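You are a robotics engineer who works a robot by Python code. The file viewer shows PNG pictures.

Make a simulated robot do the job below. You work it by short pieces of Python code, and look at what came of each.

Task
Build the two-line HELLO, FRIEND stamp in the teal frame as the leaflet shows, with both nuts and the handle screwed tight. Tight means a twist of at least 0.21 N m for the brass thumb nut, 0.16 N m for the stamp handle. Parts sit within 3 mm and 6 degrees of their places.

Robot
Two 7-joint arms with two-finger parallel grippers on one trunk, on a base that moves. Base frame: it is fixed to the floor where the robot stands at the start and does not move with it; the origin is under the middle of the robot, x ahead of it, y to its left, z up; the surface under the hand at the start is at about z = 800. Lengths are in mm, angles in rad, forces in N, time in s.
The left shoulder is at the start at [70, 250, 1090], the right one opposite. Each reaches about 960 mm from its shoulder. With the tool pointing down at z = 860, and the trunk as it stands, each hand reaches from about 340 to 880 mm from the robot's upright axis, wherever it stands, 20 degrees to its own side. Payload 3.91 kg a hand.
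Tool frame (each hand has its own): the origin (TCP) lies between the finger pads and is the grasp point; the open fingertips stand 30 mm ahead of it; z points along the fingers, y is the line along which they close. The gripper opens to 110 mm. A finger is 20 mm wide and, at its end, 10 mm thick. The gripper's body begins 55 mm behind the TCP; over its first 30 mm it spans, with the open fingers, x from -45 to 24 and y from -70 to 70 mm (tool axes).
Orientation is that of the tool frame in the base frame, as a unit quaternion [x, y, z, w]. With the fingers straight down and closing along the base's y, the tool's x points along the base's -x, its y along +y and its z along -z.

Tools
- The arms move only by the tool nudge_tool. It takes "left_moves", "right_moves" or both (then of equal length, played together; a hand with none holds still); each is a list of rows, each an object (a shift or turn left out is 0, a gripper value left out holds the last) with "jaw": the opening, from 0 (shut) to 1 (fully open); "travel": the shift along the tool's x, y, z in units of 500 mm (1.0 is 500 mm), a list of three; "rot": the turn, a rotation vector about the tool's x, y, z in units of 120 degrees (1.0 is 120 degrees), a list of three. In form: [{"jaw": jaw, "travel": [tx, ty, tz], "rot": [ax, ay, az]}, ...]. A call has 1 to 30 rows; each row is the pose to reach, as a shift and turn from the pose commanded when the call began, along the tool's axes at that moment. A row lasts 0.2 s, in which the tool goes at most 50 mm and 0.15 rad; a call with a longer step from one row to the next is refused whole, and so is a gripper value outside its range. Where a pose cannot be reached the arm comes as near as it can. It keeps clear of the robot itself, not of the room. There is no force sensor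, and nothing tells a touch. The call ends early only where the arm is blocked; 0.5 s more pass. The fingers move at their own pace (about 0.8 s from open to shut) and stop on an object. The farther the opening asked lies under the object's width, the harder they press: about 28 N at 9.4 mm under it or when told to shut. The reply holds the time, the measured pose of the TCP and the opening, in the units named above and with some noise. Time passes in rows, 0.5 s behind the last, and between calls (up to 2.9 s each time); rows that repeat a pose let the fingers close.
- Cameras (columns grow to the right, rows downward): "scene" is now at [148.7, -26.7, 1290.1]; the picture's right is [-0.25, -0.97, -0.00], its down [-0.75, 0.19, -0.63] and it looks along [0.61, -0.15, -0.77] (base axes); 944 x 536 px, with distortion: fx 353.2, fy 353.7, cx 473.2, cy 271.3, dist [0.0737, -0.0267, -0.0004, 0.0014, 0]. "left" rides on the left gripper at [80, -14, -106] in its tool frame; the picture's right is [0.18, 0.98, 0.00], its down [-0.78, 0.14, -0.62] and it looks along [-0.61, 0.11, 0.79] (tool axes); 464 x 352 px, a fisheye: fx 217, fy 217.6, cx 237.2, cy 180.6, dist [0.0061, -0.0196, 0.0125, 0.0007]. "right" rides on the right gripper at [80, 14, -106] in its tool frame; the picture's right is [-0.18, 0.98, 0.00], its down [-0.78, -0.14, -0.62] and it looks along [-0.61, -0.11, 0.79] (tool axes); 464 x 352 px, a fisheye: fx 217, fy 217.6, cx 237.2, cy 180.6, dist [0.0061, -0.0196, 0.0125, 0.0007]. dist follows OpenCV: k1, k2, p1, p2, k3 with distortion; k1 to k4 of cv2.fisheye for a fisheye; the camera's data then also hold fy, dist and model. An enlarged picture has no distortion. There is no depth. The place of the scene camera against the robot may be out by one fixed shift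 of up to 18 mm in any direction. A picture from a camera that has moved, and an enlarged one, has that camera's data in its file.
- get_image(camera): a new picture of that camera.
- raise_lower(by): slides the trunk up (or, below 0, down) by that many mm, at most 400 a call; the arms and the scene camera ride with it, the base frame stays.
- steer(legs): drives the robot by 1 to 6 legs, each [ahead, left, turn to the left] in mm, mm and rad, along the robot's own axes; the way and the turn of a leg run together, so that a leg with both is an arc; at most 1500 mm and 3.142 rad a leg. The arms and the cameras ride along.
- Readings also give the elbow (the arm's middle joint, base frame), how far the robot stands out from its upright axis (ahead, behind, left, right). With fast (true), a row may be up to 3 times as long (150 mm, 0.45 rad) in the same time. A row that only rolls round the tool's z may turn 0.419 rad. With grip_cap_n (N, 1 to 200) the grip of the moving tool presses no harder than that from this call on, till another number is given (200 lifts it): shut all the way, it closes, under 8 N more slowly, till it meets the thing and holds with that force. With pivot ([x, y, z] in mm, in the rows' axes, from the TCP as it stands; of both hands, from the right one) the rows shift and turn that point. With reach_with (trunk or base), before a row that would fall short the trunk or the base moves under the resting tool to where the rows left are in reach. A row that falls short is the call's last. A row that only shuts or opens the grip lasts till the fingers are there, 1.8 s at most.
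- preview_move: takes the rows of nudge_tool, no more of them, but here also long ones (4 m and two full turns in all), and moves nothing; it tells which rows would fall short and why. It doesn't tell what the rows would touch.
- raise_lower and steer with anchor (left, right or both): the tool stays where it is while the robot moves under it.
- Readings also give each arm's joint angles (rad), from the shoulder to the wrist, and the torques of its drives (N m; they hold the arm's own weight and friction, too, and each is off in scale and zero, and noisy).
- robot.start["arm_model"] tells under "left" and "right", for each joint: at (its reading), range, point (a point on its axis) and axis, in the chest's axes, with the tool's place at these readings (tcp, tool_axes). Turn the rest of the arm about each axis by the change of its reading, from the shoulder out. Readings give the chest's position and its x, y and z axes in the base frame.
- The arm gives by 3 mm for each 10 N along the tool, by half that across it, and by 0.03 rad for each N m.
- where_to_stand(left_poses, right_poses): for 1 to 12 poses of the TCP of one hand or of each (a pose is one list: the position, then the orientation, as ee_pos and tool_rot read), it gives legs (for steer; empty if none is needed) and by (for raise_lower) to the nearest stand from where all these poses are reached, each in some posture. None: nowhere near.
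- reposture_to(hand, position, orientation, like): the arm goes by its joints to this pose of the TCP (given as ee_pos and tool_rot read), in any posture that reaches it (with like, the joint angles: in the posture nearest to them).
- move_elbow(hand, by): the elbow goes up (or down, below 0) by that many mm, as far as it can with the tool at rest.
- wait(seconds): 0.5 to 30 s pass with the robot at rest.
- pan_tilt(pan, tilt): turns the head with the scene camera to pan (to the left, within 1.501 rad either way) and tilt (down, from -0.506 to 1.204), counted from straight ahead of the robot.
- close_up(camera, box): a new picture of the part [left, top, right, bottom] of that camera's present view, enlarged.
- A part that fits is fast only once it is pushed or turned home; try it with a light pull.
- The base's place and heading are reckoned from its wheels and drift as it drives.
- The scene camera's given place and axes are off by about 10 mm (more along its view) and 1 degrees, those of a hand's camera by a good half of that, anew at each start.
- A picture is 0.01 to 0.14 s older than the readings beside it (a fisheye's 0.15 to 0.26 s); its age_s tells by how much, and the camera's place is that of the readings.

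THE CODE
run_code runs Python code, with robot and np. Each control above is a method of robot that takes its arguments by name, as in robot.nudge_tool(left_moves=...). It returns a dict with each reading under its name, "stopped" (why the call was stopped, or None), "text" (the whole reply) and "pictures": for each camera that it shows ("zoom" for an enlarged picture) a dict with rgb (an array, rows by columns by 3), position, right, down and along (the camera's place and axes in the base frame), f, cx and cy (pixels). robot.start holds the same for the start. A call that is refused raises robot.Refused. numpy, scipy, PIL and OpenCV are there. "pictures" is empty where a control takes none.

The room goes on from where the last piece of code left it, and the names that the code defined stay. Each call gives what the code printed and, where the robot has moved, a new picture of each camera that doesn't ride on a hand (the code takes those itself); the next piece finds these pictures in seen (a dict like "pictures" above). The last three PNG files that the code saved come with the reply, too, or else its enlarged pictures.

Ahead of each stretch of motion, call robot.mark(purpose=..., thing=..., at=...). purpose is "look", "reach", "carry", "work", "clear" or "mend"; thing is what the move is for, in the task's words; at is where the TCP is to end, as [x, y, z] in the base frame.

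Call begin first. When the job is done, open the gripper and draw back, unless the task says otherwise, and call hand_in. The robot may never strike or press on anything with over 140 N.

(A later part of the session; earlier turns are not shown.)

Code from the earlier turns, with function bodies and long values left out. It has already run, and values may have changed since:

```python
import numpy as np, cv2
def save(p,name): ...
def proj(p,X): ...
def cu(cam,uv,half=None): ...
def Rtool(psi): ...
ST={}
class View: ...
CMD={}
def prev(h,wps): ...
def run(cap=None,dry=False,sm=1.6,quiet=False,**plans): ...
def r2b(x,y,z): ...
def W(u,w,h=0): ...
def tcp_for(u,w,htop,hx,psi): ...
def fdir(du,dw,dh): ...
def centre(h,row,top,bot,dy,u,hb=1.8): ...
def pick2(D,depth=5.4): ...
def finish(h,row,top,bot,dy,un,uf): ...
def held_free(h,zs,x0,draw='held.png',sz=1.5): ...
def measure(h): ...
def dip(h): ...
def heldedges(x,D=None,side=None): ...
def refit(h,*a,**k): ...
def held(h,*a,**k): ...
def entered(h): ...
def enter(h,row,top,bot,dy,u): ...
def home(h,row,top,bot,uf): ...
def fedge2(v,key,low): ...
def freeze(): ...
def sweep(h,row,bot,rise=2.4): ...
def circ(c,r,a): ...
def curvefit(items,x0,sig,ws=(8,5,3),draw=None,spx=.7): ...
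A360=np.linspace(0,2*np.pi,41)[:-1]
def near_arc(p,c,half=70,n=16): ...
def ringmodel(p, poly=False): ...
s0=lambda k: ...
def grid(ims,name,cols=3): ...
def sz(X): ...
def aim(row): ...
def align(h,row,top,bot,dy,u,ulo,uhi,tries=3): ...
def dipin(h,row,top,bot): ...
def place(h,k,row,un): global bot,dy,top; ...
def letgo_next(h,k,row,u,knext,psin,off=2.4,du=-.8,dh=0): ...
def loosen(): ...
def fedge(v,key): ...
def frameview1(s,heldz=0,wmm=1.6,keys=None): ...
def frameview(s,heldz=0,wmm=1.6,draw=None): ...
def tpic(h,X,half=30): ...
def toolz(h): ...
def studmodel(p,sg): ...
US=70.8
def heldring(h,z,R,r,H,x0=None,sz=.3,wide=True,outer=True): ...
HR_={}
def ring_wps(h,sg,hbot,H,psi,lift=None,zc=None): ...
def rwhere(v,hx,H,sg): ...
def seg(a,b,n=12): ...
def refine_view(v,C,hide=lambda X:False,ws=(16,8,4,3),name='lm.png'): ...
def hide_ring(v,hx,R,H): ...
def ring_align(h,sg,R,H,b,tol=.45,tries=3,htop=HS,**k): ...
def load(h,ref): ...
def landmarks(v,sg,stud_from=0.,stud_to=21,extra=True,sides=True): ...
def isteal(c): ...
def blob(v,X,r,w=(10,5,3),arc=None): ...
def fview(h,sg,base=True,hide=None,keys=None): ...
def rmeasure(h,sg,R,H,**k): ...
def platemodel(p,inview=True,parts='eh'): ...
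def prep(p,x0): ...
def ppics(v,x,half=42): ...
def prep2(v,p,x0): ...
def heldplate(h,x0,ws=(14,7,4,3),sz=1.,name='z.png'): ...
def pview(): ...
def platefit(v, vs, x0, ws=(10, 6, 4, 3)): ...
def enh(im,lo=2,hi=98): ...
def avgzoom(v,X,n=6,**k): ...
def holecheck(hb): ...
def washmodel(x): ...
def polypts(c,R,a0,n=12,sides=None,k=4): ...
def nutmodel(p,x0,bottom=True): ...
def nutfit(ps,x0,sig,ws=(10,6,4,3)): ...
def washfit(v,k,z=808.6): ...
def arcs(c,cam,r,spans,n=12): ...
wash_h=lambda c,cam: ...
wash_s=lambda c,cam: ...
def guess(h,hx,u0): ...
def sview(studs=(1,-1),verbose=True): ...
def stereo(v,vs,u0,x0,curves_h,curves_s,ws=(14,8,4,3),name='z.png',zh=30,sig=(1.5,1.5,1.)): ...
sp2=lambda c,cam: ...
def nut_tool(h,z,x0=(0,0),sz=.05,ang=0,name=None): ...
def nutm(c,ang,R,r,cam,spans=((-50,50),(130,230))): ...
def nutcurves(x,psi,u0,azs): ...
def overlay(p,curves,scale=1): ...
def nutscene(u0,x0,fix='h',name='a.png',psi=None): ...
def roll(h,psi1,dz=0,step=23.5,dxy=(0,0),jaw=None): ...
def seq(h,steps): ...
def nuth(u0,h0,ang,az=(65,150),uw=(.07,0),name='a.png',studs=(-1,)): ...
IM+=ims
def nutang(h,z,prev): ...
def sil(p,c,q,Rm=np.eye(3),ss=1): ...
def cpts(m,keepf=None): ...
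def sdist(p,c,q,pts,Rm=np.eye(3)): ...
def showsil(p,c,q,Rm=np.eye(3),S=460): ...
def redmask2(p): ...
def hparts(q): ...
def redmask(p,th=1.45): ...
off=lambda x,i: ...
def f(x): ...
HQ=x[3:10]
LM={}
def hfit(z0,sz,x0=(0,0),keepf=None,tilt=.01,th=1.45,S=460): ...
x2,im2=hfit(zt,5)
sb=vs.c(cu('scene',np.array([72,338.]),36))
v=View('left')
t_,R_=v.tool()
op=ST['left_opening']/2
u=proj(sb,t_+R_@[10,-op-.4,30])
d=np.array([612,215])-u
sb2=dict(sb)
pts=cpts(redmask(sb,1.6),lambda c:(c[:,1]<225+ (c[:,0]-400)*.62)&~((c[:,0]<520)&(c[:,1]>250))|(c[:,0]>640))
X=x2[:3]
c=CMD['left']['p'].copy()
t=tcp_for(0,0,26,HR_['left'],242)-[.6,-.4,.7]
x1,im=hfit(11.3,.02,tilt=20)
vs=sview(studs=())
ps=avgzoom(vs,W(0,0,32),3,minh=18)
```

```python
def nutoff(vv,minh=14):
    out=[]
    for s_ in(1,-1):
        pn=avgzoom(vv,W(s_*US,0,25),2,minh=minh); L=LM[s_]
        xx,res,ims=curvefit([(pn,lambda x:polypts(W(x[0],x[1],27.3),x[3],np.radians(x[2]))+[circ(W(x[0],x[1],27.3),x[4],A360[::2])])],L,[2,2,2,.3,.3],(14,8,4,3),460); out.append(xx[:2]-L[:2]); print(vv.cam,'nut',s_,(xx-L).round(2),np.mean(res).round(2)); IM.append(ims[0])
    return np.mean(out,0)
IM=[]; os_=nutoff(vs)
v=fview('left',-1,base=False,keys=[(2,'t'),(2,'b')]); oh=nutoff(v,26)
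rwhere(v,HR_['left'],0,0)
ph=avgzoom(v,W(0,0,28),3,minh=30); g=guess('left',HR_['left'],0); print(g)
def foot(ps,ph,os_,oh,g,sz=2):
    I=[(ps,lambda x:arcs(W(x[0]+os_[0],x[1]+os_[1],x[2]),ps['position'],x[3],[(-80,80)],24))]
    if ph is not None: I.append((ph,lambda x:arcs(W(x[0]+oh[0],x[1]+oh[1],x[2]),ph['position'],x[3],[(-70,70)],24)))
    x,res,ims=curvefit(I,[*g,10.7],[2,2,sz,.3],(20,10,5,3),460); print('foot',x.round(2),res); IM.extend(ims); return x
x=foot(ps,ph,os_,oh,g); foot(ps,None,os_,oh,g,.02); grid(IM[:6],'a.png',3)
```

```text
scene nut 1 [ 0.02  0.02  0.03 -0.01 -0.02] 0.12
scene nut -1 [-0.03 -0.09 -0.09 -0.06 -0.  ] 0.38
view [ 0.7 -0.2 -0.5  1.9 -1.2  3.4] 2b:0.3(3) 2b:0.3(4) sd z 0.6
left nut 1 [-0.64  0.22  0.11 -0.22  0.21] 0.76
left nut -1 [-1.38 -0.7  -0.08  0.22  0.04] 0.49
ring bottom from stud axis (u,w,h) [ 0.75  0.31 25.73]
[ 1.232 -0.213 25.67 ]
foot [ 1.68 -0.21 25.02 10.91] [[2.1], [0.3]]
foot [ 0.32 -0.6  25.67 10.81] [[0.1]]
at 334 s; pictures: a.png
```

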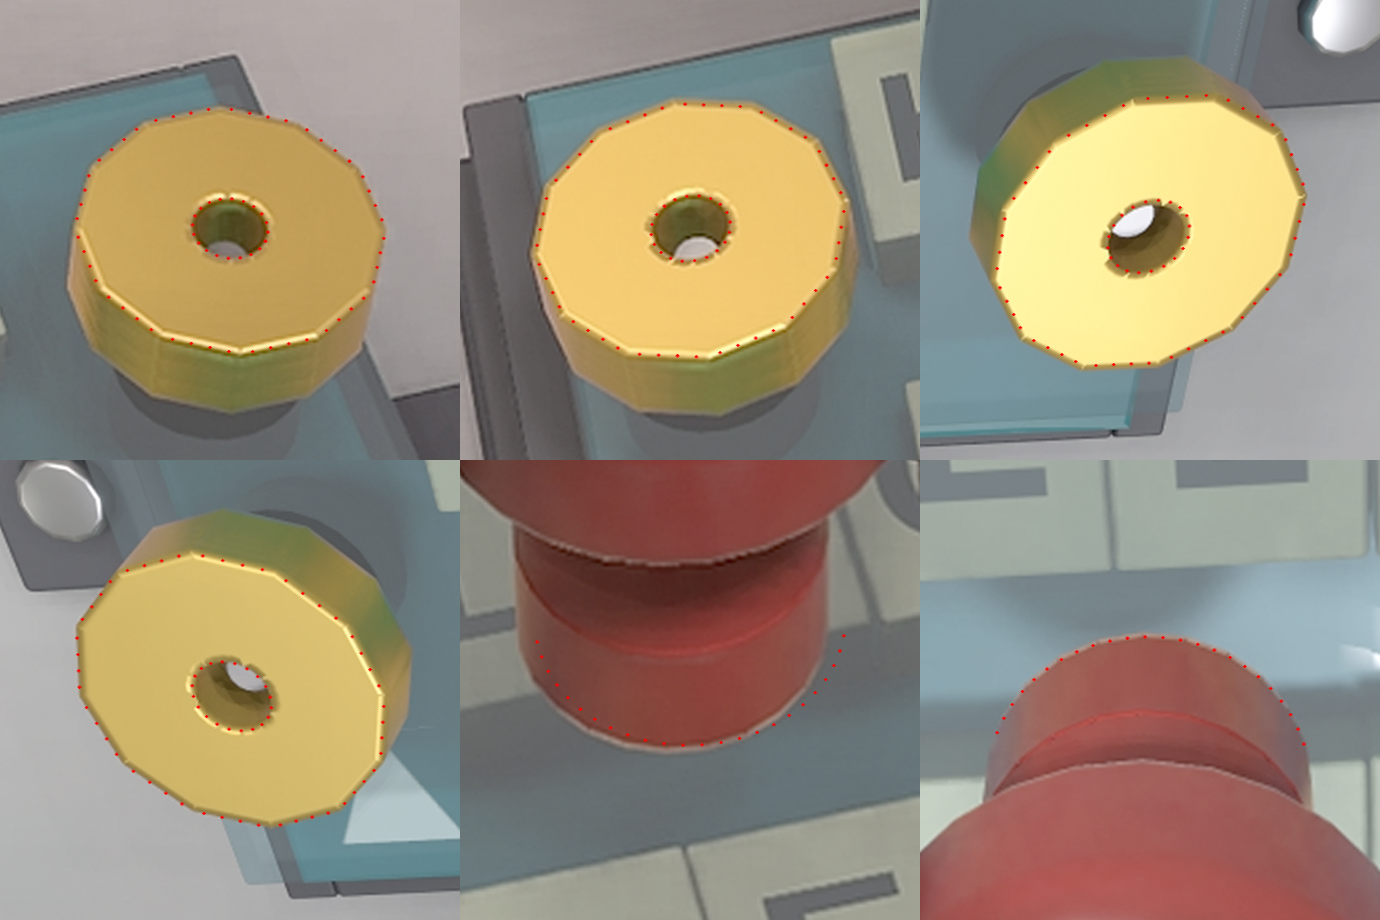

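```python
ref=np.array(ST['left_joint torques']); c=CMD['left']['p'].copy()
run(left=[[(c+fdir(.4,.2,-3.4),None,None,2.5)]]); print(load('left',ref))
def footscene(h):
    global IM; IM=[]; vs=sview(studs=(),verbose=False); o=nutoff(vs); ps=avgzoom(vs,W(0,0,h),3,minh=18); x=foot(ps,None,o,None,[0,0,h],.02); grid(IM[-1:],'a.png',1); return x
x=footscene(ST['left_ee_pos'][2]-826.85-55)
```

```text
left t 334.9 pos [ 381.1 -405.9  905.4] err [-0.1 -1.6  1.5] rot err mrad [ 5.  3. -4.] open 32.1 q [1.597, 0.119, -1.585, 1.758, -1.546, 1.559, 1.391]
[-0.1  0.2  0.4]
scene nut 1 [ 0.03  0.01  0.02 -0.02 -0.03] 0.13
scene nut -1 [ 0.   -0.07 -0.16 -0.06 -0.  ] 0.39
foot [ 0.13 -1.14 23.55 10.79] [[0.1]]
at 335 s; pictures: scene, a.png
```

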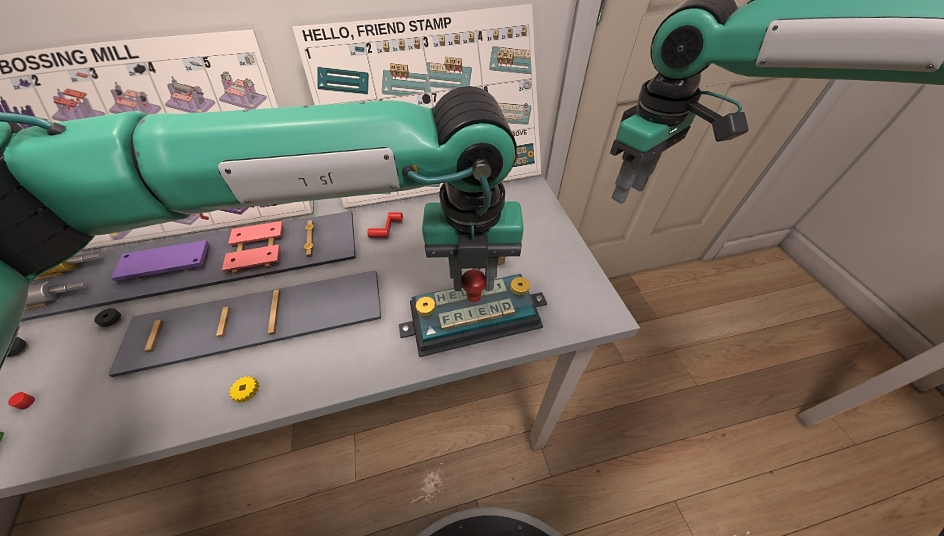

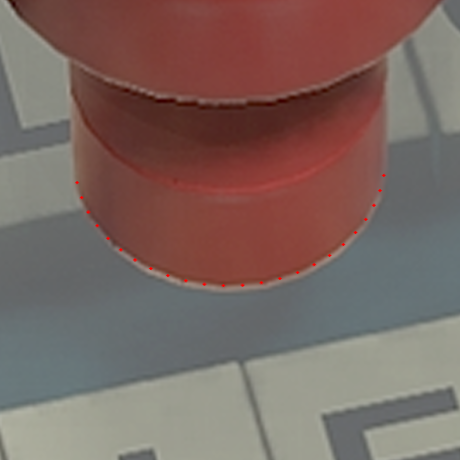

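```python
c=CMD['left']['p'].copy()
run(left=[[(c+fdir(0,.7,-.8),None,None,2),(c+fdir(0,.7,-3.2),None,None,2)]]); F=load('left',ref); print(F,ST['left_joint torques'])
if F[2]<2.5:
    run(left=[[(c+fdir(0,.7,-5.6),None,None,2)]]); F=load('left',ref); print(F,ST['left_joint torques'])
x=footscene(ST['left_ee_pos'][2]-826.85-55.6); x1,im=hfit(11.3,.02,tilt=20)
```

```text
left t 335.9 pos [ 383.2 -404.2  902.5] err [1.3 0.3 1.8] rot err mrad [ 5.  3. -4.] open 32.1 q [1.593, 0.117, -1.588, 1.756, -1.552, 1.555, 1.391]
[-0.3  0.7  1.1] [17.03, -1.41, 7.32, -2.18, -0.09, 0.07, 0.34]
left t 336.6 pos [ 382.1 -404.7  900.9] err [ 0.2 -0.2  2.6] rot err mrad [ 5.  3. -4.] open 32.1 q [1.59, 0.119, -1.59, 1.758, -1.553, 1.553, 1.389]
[-0.5 -0.9  2. ] [16.07, -0.43, 6.68, -1.95, -0.27, 0.25, 0.26]
scene nut 1 [ 0.01  0.26  0.07 -0.02 -0.02] 0.11
scene nut -1 [-0.02 -0.04 -0.08 -0.05 -0.  ] 0.39
foot [-0.06 -0.62 18.45 10.78] [[0.1]]
head top in tool [-0.62 -0.09 11.31  2.77 -0.82] bottom [-0.65 -0.21 55.34] res 0.38
at 337 s; pictures: scene, a.png
```

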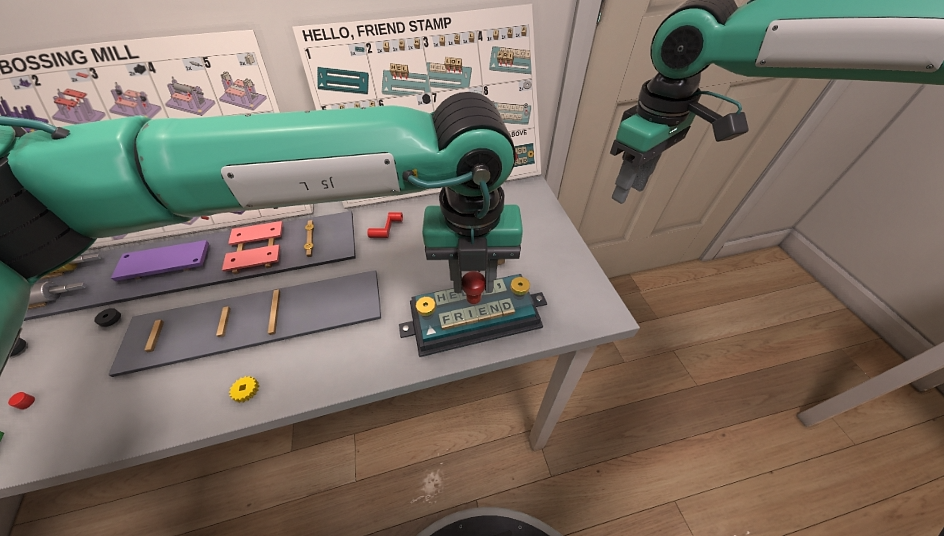

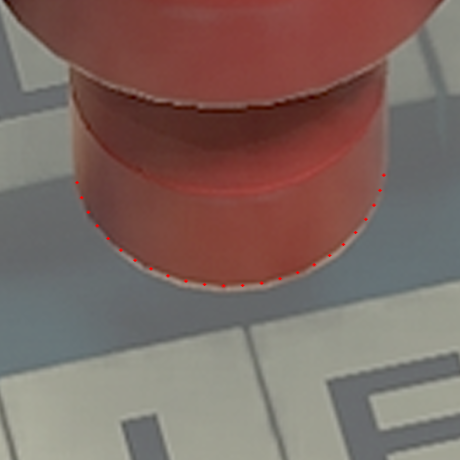

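```python
c=CMD['left']; ecc=np.array([-.6,-.1,0]); AX=c['p']+Rtool(c['psi'])@ecc; n=11; PL,PH=-5.,329.
rows=[]
for i in range(1,n+1):
    ps_=242+(PL-242)*i/n; p_=AX-Rtool(ps_)@ecc+[0,0,-.7*min(1,i/2)-.6*i/n]; rows.append([*p_,ps_,0])
robot.mark(purpose='work',thing='stamp handle',at=list(map(float,AX)))
run(left=[('rows',rows)]); tot=247; print(load('left',ref), ST['left_joint torques'], ST["left joints allow a turn about the tool's z of"])
x1,im=hfit(11.3,.02,tilt=20)
vs=sview(studs=(),verbose=False); save(vs.c(cu('scene',proj(vs.c(),W(0,0,28)),22)),'s.png'); save(tpic('left',[0,0,40],50),'a.png')
```

```text
left t 339.3 pos [ 383.4 -403.4  899. ] err [1.8 0.1 2. ] rot err mrad [ 0.  0. -9.] open 32.1 q [1.573, 0.124, -1.574, 1.765, -1.571, 1.564, -2.923]
[-1.  -0.3  3.7] [15.57, -0.52, 6.15, -2.29, -0.24, 0.24, 0.29] [0.0, -5.934]
head top in tool [  0.05   0.15  11.31   4.13 -18.97] bottom [-0.78 -0.03 55.33] res 0.41
at 339 s; pictures: scene, s.png, a.png
```

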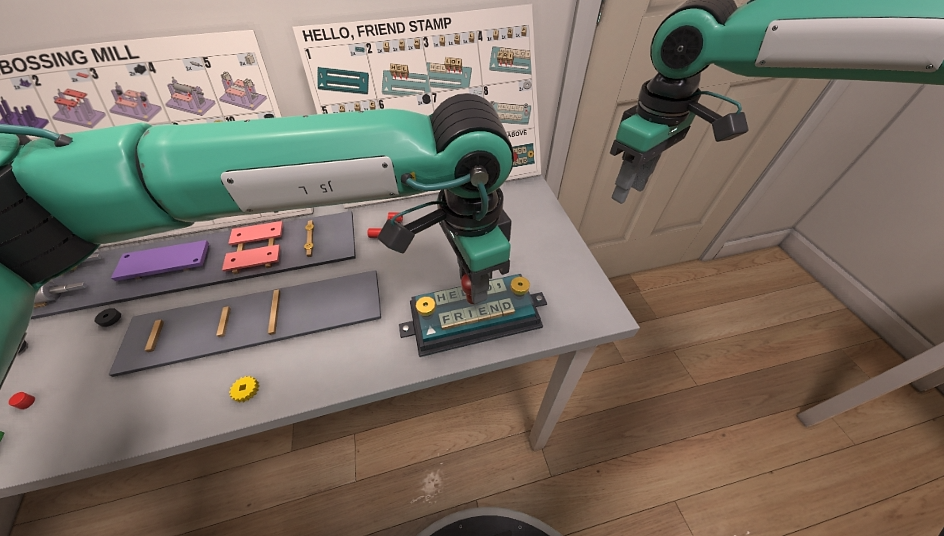

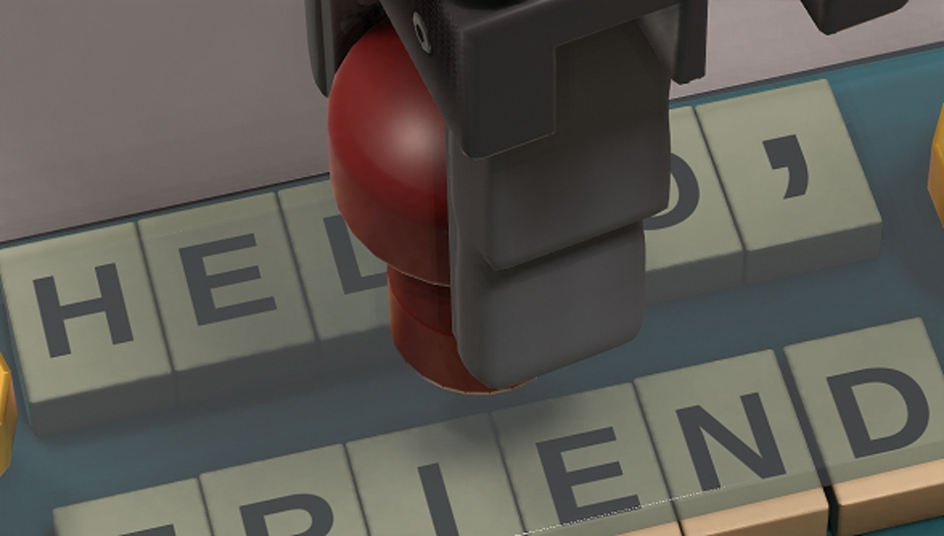

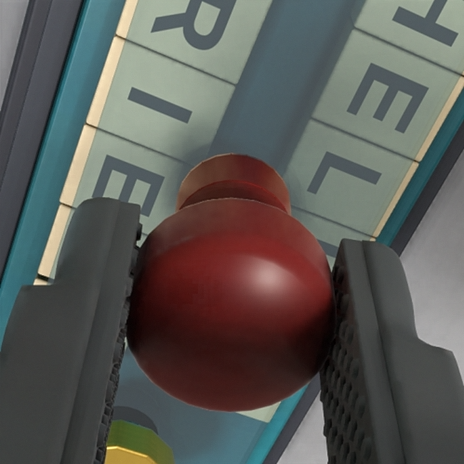

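```python
def footh(h,span=(-75,-5)):
    global IM; IM=[]; vs=sview(studs=(),verbose=False)
    import io,contextlib
    with contextlib.redirect_stdout(io.StringIO()): o=nutoff(vs)
    ps=avgzoom(vs,W(0,0,h),3,minh=18)
    x,res,ims=curvefit([(ps,lambda x:arcs(W(x[1]+o[0],-.15+o[1],x[0]),ps['position'],10.79,[span],20))],[h,0],[2,.15],(14,8,5,3),460); print('foot h',x.round(2),res); grid(ims,'a.png',1); return x[0]
h0=footh(16.3)
d=AX[:2]-CMD['left']['p'][:2]
run(left=seq('left',[('jaw',42),('roll',PH,.5,d),('jaw',0)]),quiet=True); t0=ST['left_joint torques'][6]; print(t0,load('left',ref))
run(left=seq('left',[('roll',PL,-.8)])); tot+=334; print(tot,load('left',ref), ST['left_joint torques'])
h1=footh(h0-.8)
```

```text
foot h [17.18 -0.03] [[0.1]]
0.29 [ 0.  -0.8  0.4]
left t 346.7 pos [ 382.5 -403.8  897.3] err [1.1 0.3 0.6] rot err mrad [ 0.  3. -2.] open 32.1 q [1.567, 0.124, -1.578, 1.765, -1.576, 1.562, -2.916]
581 [-0.8 -0.9 -0.2] [17.04, -0.45, 7.52, -2.19, -0.12, 0.34, 0.25]
foot h [16.24 -0.05] [[0.1]]
at 347 s; pictures: scene, a.png
```

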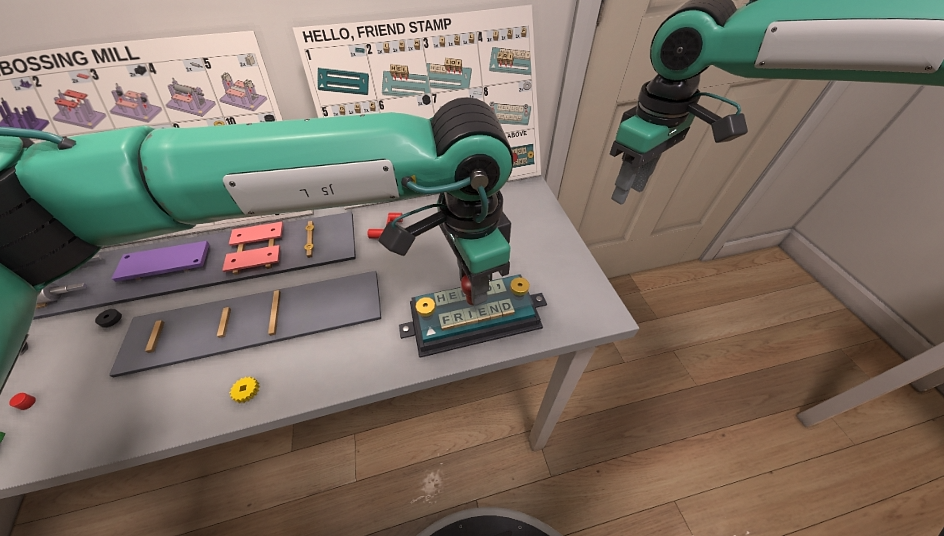

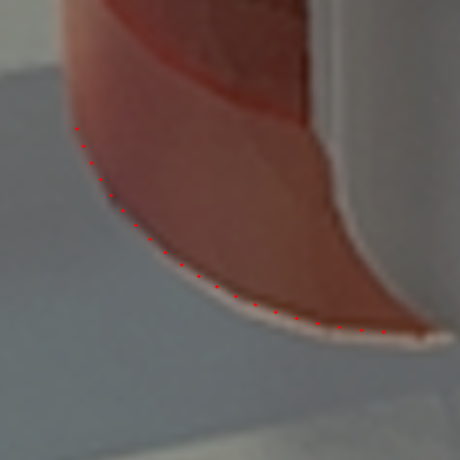

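```python
for i in range(2):
    run(left=seq('left',[('jaw',42),('roll',PH,0),('jaw',0)]),quiet=True); t0=ST['left_joint torques'][6]
    run(left=seq('left',[('roll',PL,-.93)])); tot+=334; print(tot,t0,load('left',ref), ST['left_joint torques'])
    h2=footh(h1-.93); dh=h1-h2; h1=h2
    if abs(ST['left_joint torques'][6]-.3)>.12 or dh<.6: break
```

```text
left t 354.2 pos [ 380.7 -403.9  895.8] err [-0.7  0.2  0. ] rot err mrad [-1.  1. -0.] open 32.1 q [1.569, 0.124, -1.576, 1.765, -1.574, 1.564, -2.913]
915 0.26 [-0.6 -1.2 -0.3] [16.86, -0.57, 7.55, -2.03, -0.2, 0.47, 0.26]
foot h [15.31 -0.05] [[0.1]]
left t 361.6 pos [ 381.7 -403.1  895.5] err [0.3 1.  0.7] rot err mrad [ 6. -0.  1.] open 32.1 q [1.573, 0.12, -1.581, 1.761, -1.573, 1.564, -2.911]
1249 0.3 [0.4 2.8 0.6] [16.99, -2.46, 7.92, -2.21, -0.05, -0.24, 0.29]
foot h [14.35 -0.03] [[0.1]]
at 362 s; pictures: scene, a.png
```

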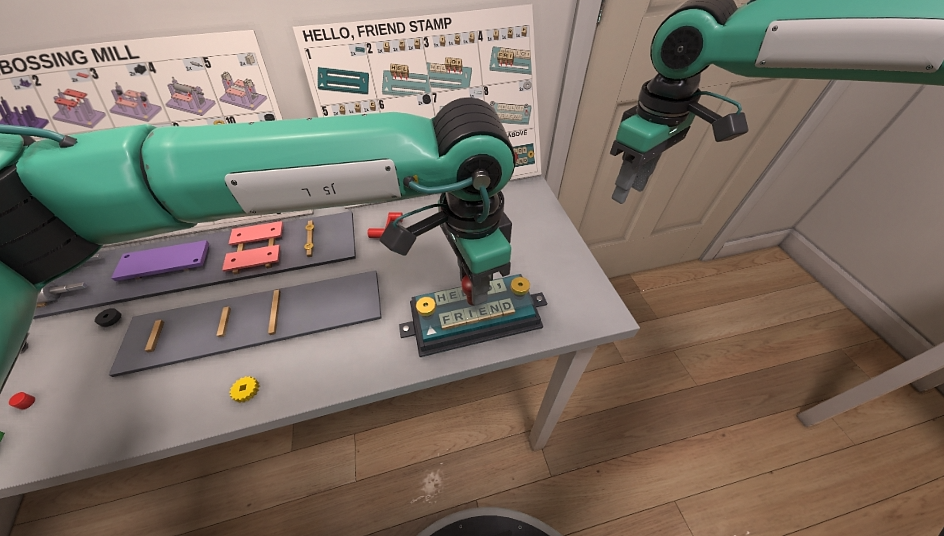

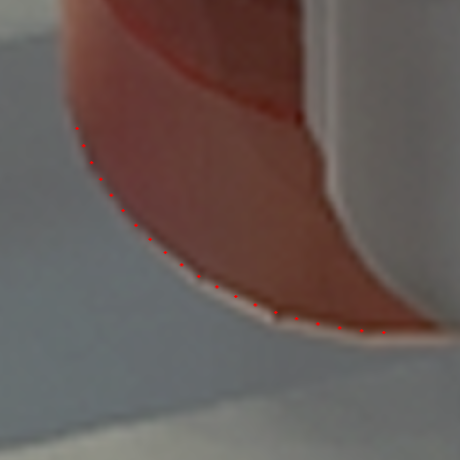

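```python
run(left=seq('left',[('jaw',42),('roll',PH,0),('jaw',0)]),quiet=True); print(ST['left_joint torques'][6])
for st in(143,47,47,47,47):
    run(left=seq('left',[('roll',CMD['left']['psi']-st,-st/360)])); tot+=st; tq=ST['left_joint torques'][6]
    print(tot,'psi',CMD['left']['psi'],'twist',round(.295-tq,2),'open',ST['left_opening'],load('left',ref))
    if abs(tq-.295)>.11: break
vs=sview(studs=(),verbose=False); save(vs.c(cu('scene',proj(vs.c(),W(0,0,28)),22)),'s.png')
```

```text
0.27
left t 367.5 pos [ 381.8 -404.4  894.6] err [ 0.4 -0.3  0.2] rot err mrad [ 3. -3. -1.] open 32.1 q [1.571, 0.122, -1.588, 1.766, -1.58, 1.553, 0.421]
1392 psi 186.0 twist 0.05 open 32.1 [-1.9 -3.5 -0.2]
left t 368.5 pos [ 379.5 -404.4  893.8] err [-1.9 -0.3 -0.5] rot err mrad [-4.  0.  8.] open 32.1 q [1.569, 0.124, -1.585, 1.768, -1.58, 1.55, -0.391]
1439 psi 139.0 twist 0.27 open 32.1 [-1.2 -3.4  1.1]
at 368 s; pictures: scene, s.png
```

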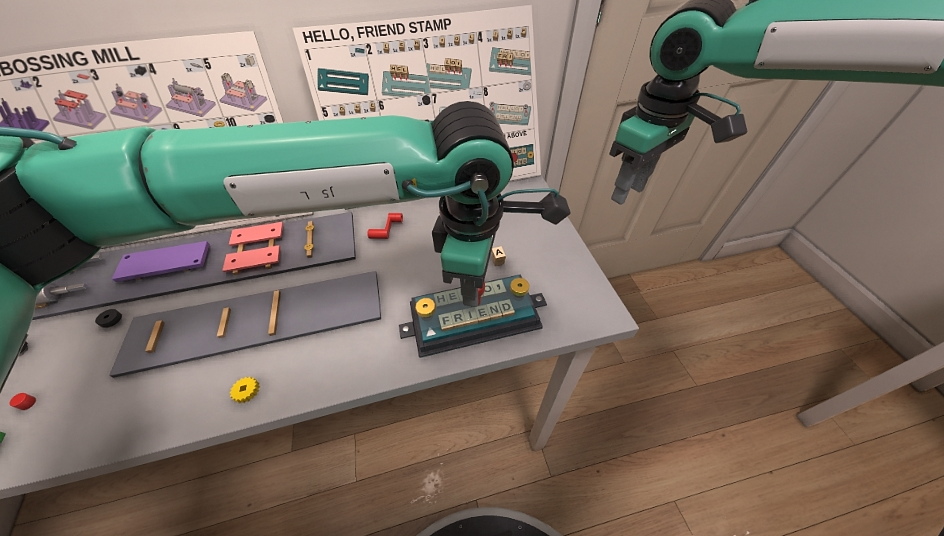

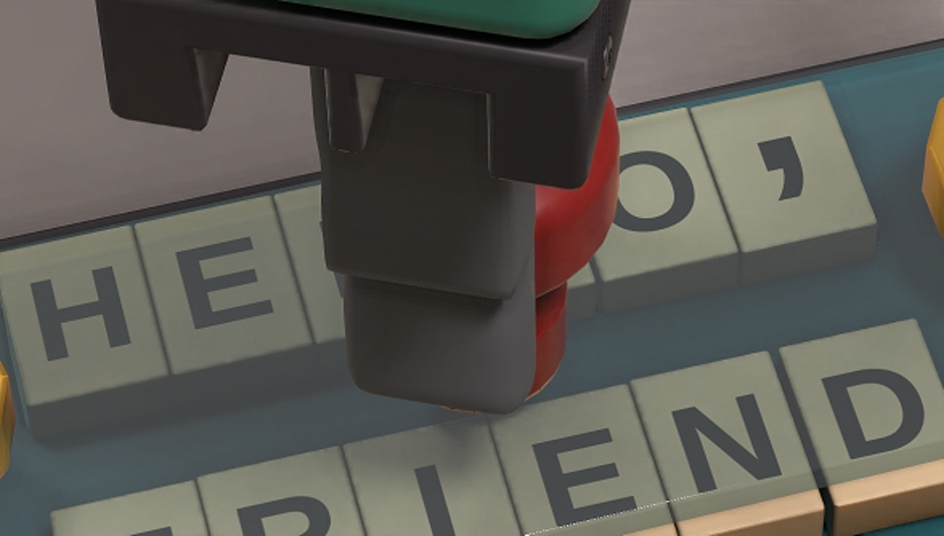

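```python
run(left=seq('left',[('roll',CMD['left']['psi']-10,0)])); tq=ST['left_joint torques'][6]; print('twist',round(.295-tq,2),load('left',ref))
x1,im=hfit(11.3,.02,tilt=20); save(tpic('left',[0,0,40],50),'a.png')
```

```text
left t 369.1 pos [ 382.  -402.7  895.8] err [0.6 1.4 1.5] rot err mrad [0. 0. 9.] open 32.2 q [1.569, 0.124, -1.587, 1.766, -1.578, 1.553, -0.567]
twist 0.16 [ 1.9 -0.1  0.8]
head top in tool [ -0.14  -0.05  11.3    4.43 -10.42] bottom [-0.6  -0.25 55.34] res 0.25
at 369 s; pictures: scene, a.png
```

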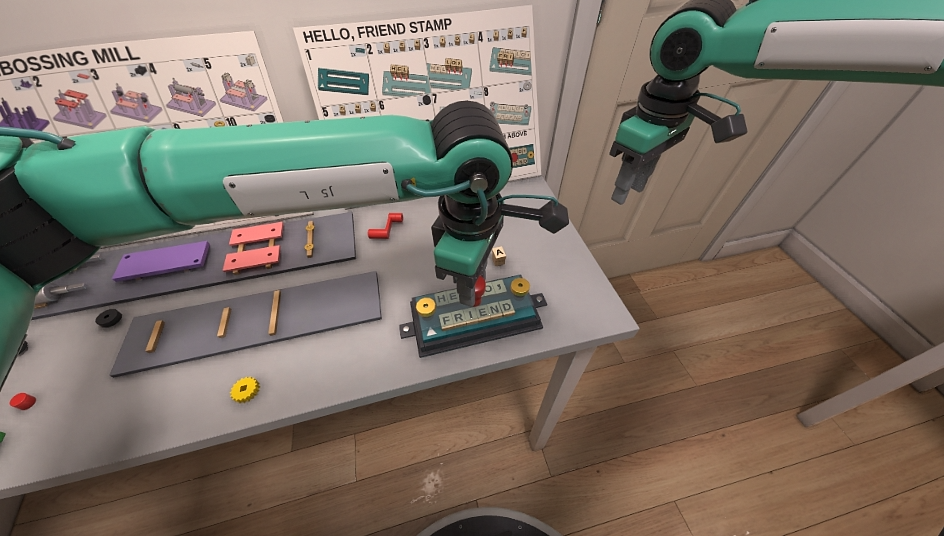

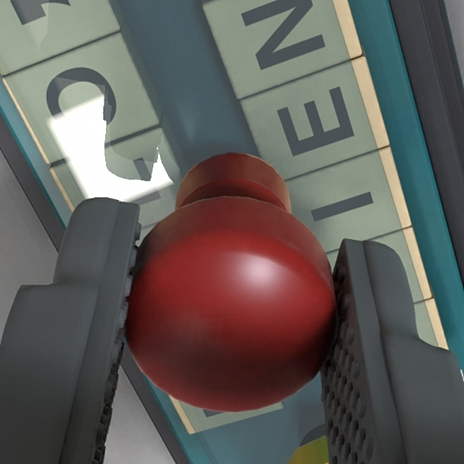

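```python
run(left=seq('left',[('roll',CMD['left']['psi']-20,0)])); tq=ST['left_joint torques'][6]; print('twist',round(.29-tq,2),load('left',ref))
save(tpic('left',[0,0,40],50),'a.png')
```

```text
left t 369.7 pos [ 381.8 -405.2  894. ] err [ 0.4 -1.1 -0.3] rot err mrad [-2.  2.  0.] open 32.1 q [1.571, 0.124, -1.587, 1.768, -1.578, 1.553, -0.92]
twist 0.17 [ 1.7 -2.5 -0.7]
at 370 s; pictures: scene, a.png
```

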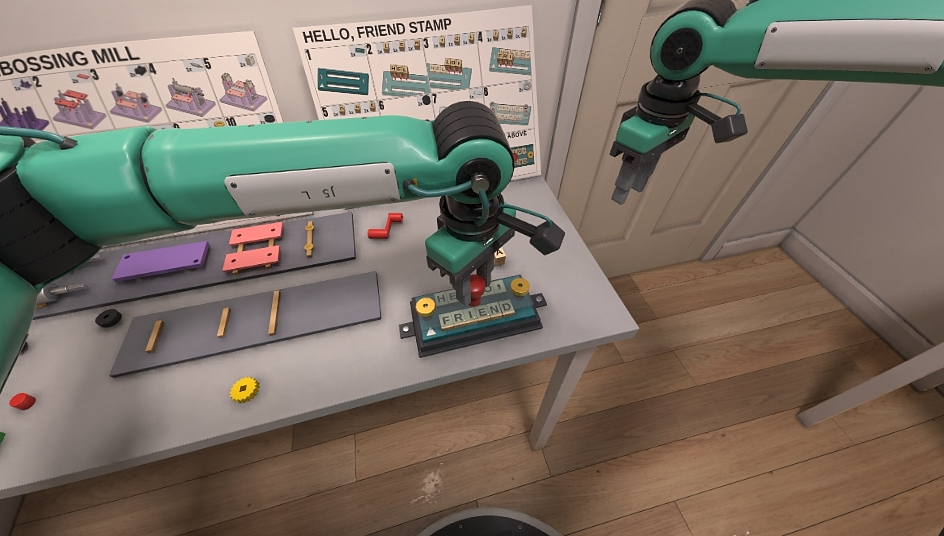

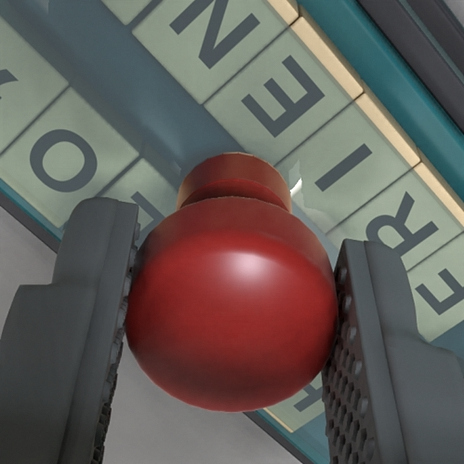

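```python
c=CMD['left']['p'].copy(); pk=r2b(500,260,975); print(pk,prev('left',[(pk,140)])['text'])
robot.mark(purpose='clear',thing='stamp handle',at=list(map(float,pk)))
run(left=[('jaw',52),[(c+[0,0,42],None,None,22),([*(c[:2]+.2*(pk[:2]-c[:2])),965],None,None,45),(pk,140,None,45)]])
vs=sview(studs=()); save(avgzoom(vs,W(0,0,20),3,minh=75),'s.png')
save(vs.c(cu('scene',proj(vs.c(),W(0,0,25)),26)),'a.png'); save(cu('scene',np.array([492,157.]),34),'b.png')
IM=[]; o=nutoff(vs); ps=avgzoom(vs,W(0,0,14),3,minh=18)
x,res,ims=curvefit([(ps,lambda x:arcs(W(x[1]+o[0],-.15+o[1],x[0]),ps['position'],10.79,[(-75,75)],20))],[13.7,0],[2,.5],(14,8,5,3),460); print('foot h,u',x.round(2),res)
```

```text
every row is in reach
[498.264 -70.591 975.   ] every row is in reach
left t 373.5 pos [499.2 -70.7 978.2] err [ 0.9 -0.1  3.2] rot err mrad [-1.  2. -2.] open 52.0 q [1.663, 0.986, -1.475, 2.056, -1.442, 1.7, -0.946]
scene [ 0.   0.  -0.   0.2  0.1  0.3] 2r:0.1(9)
scene nut 1 [-0.08 -0.    0.15 -0.02 -0.02] 0.12
scene nut -1 [-0.17 -0.38 -0.03 -0.05 -0.  ] 0.38
foot h,u [13.74  0.06] [[0.1]]
at 374 s; pictures: scene, s.png, a.png, b.png
```

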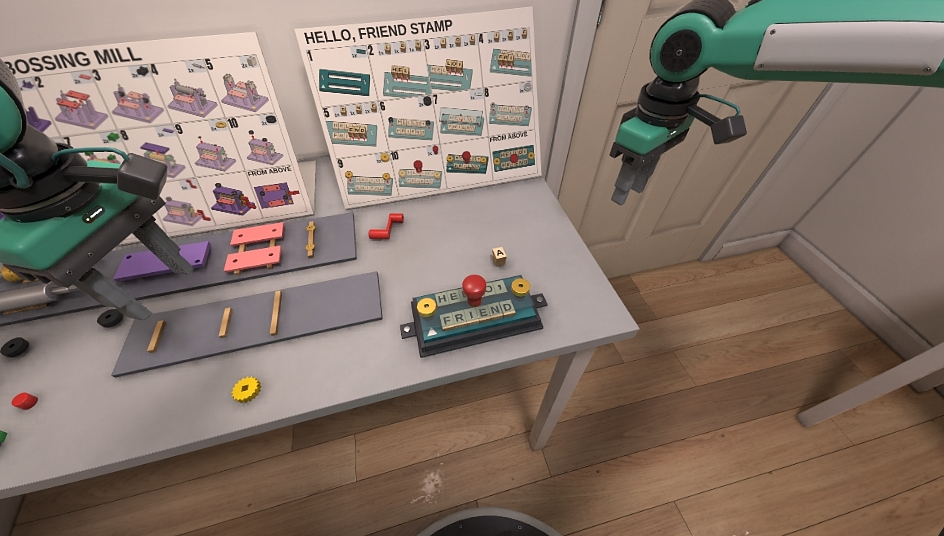

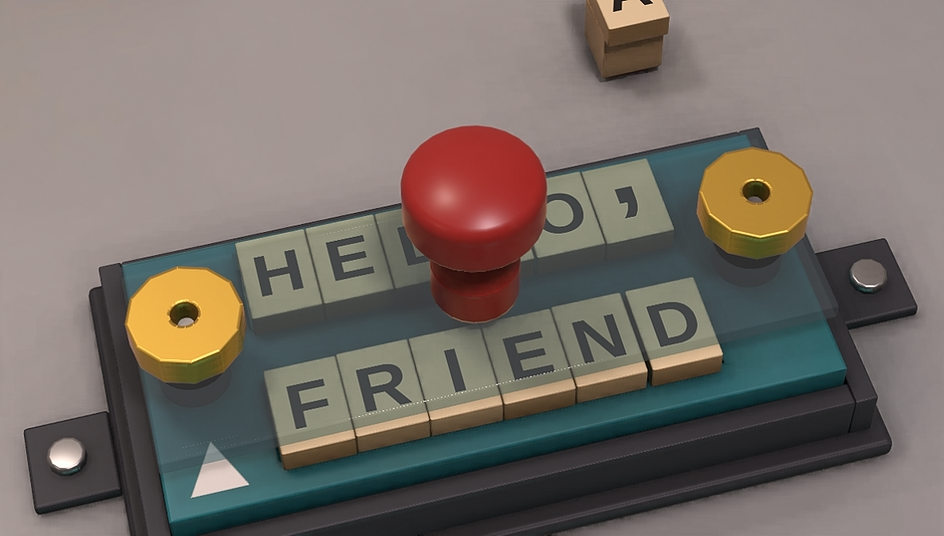

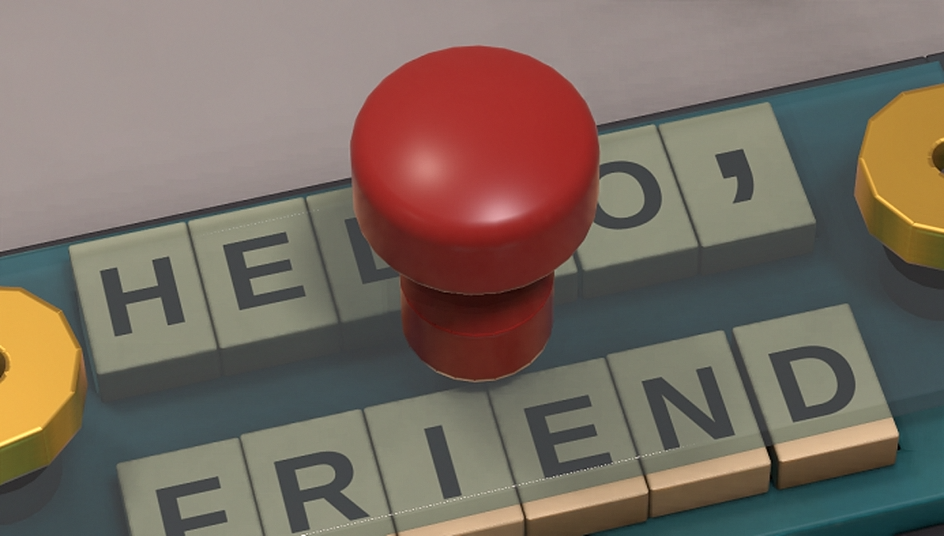

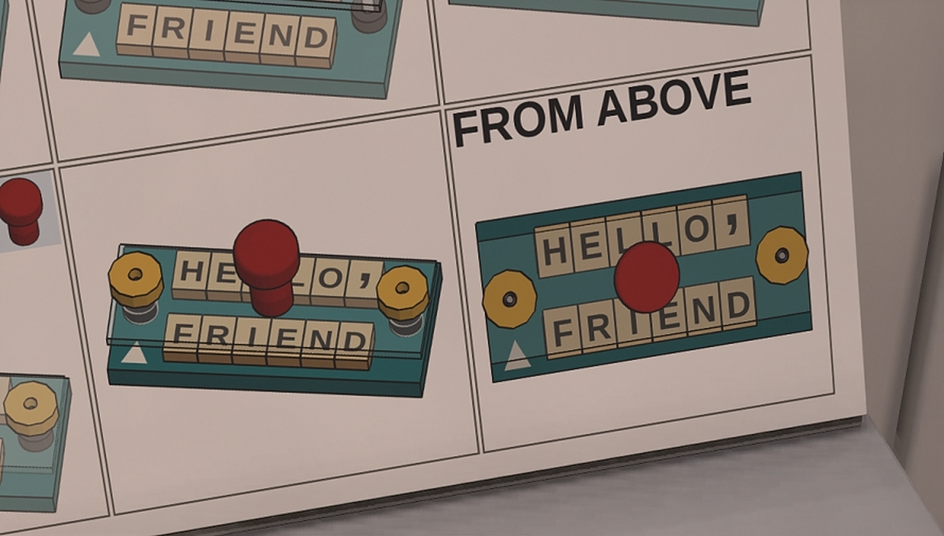

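Request:
hand_in()

```text
Handed in.
```

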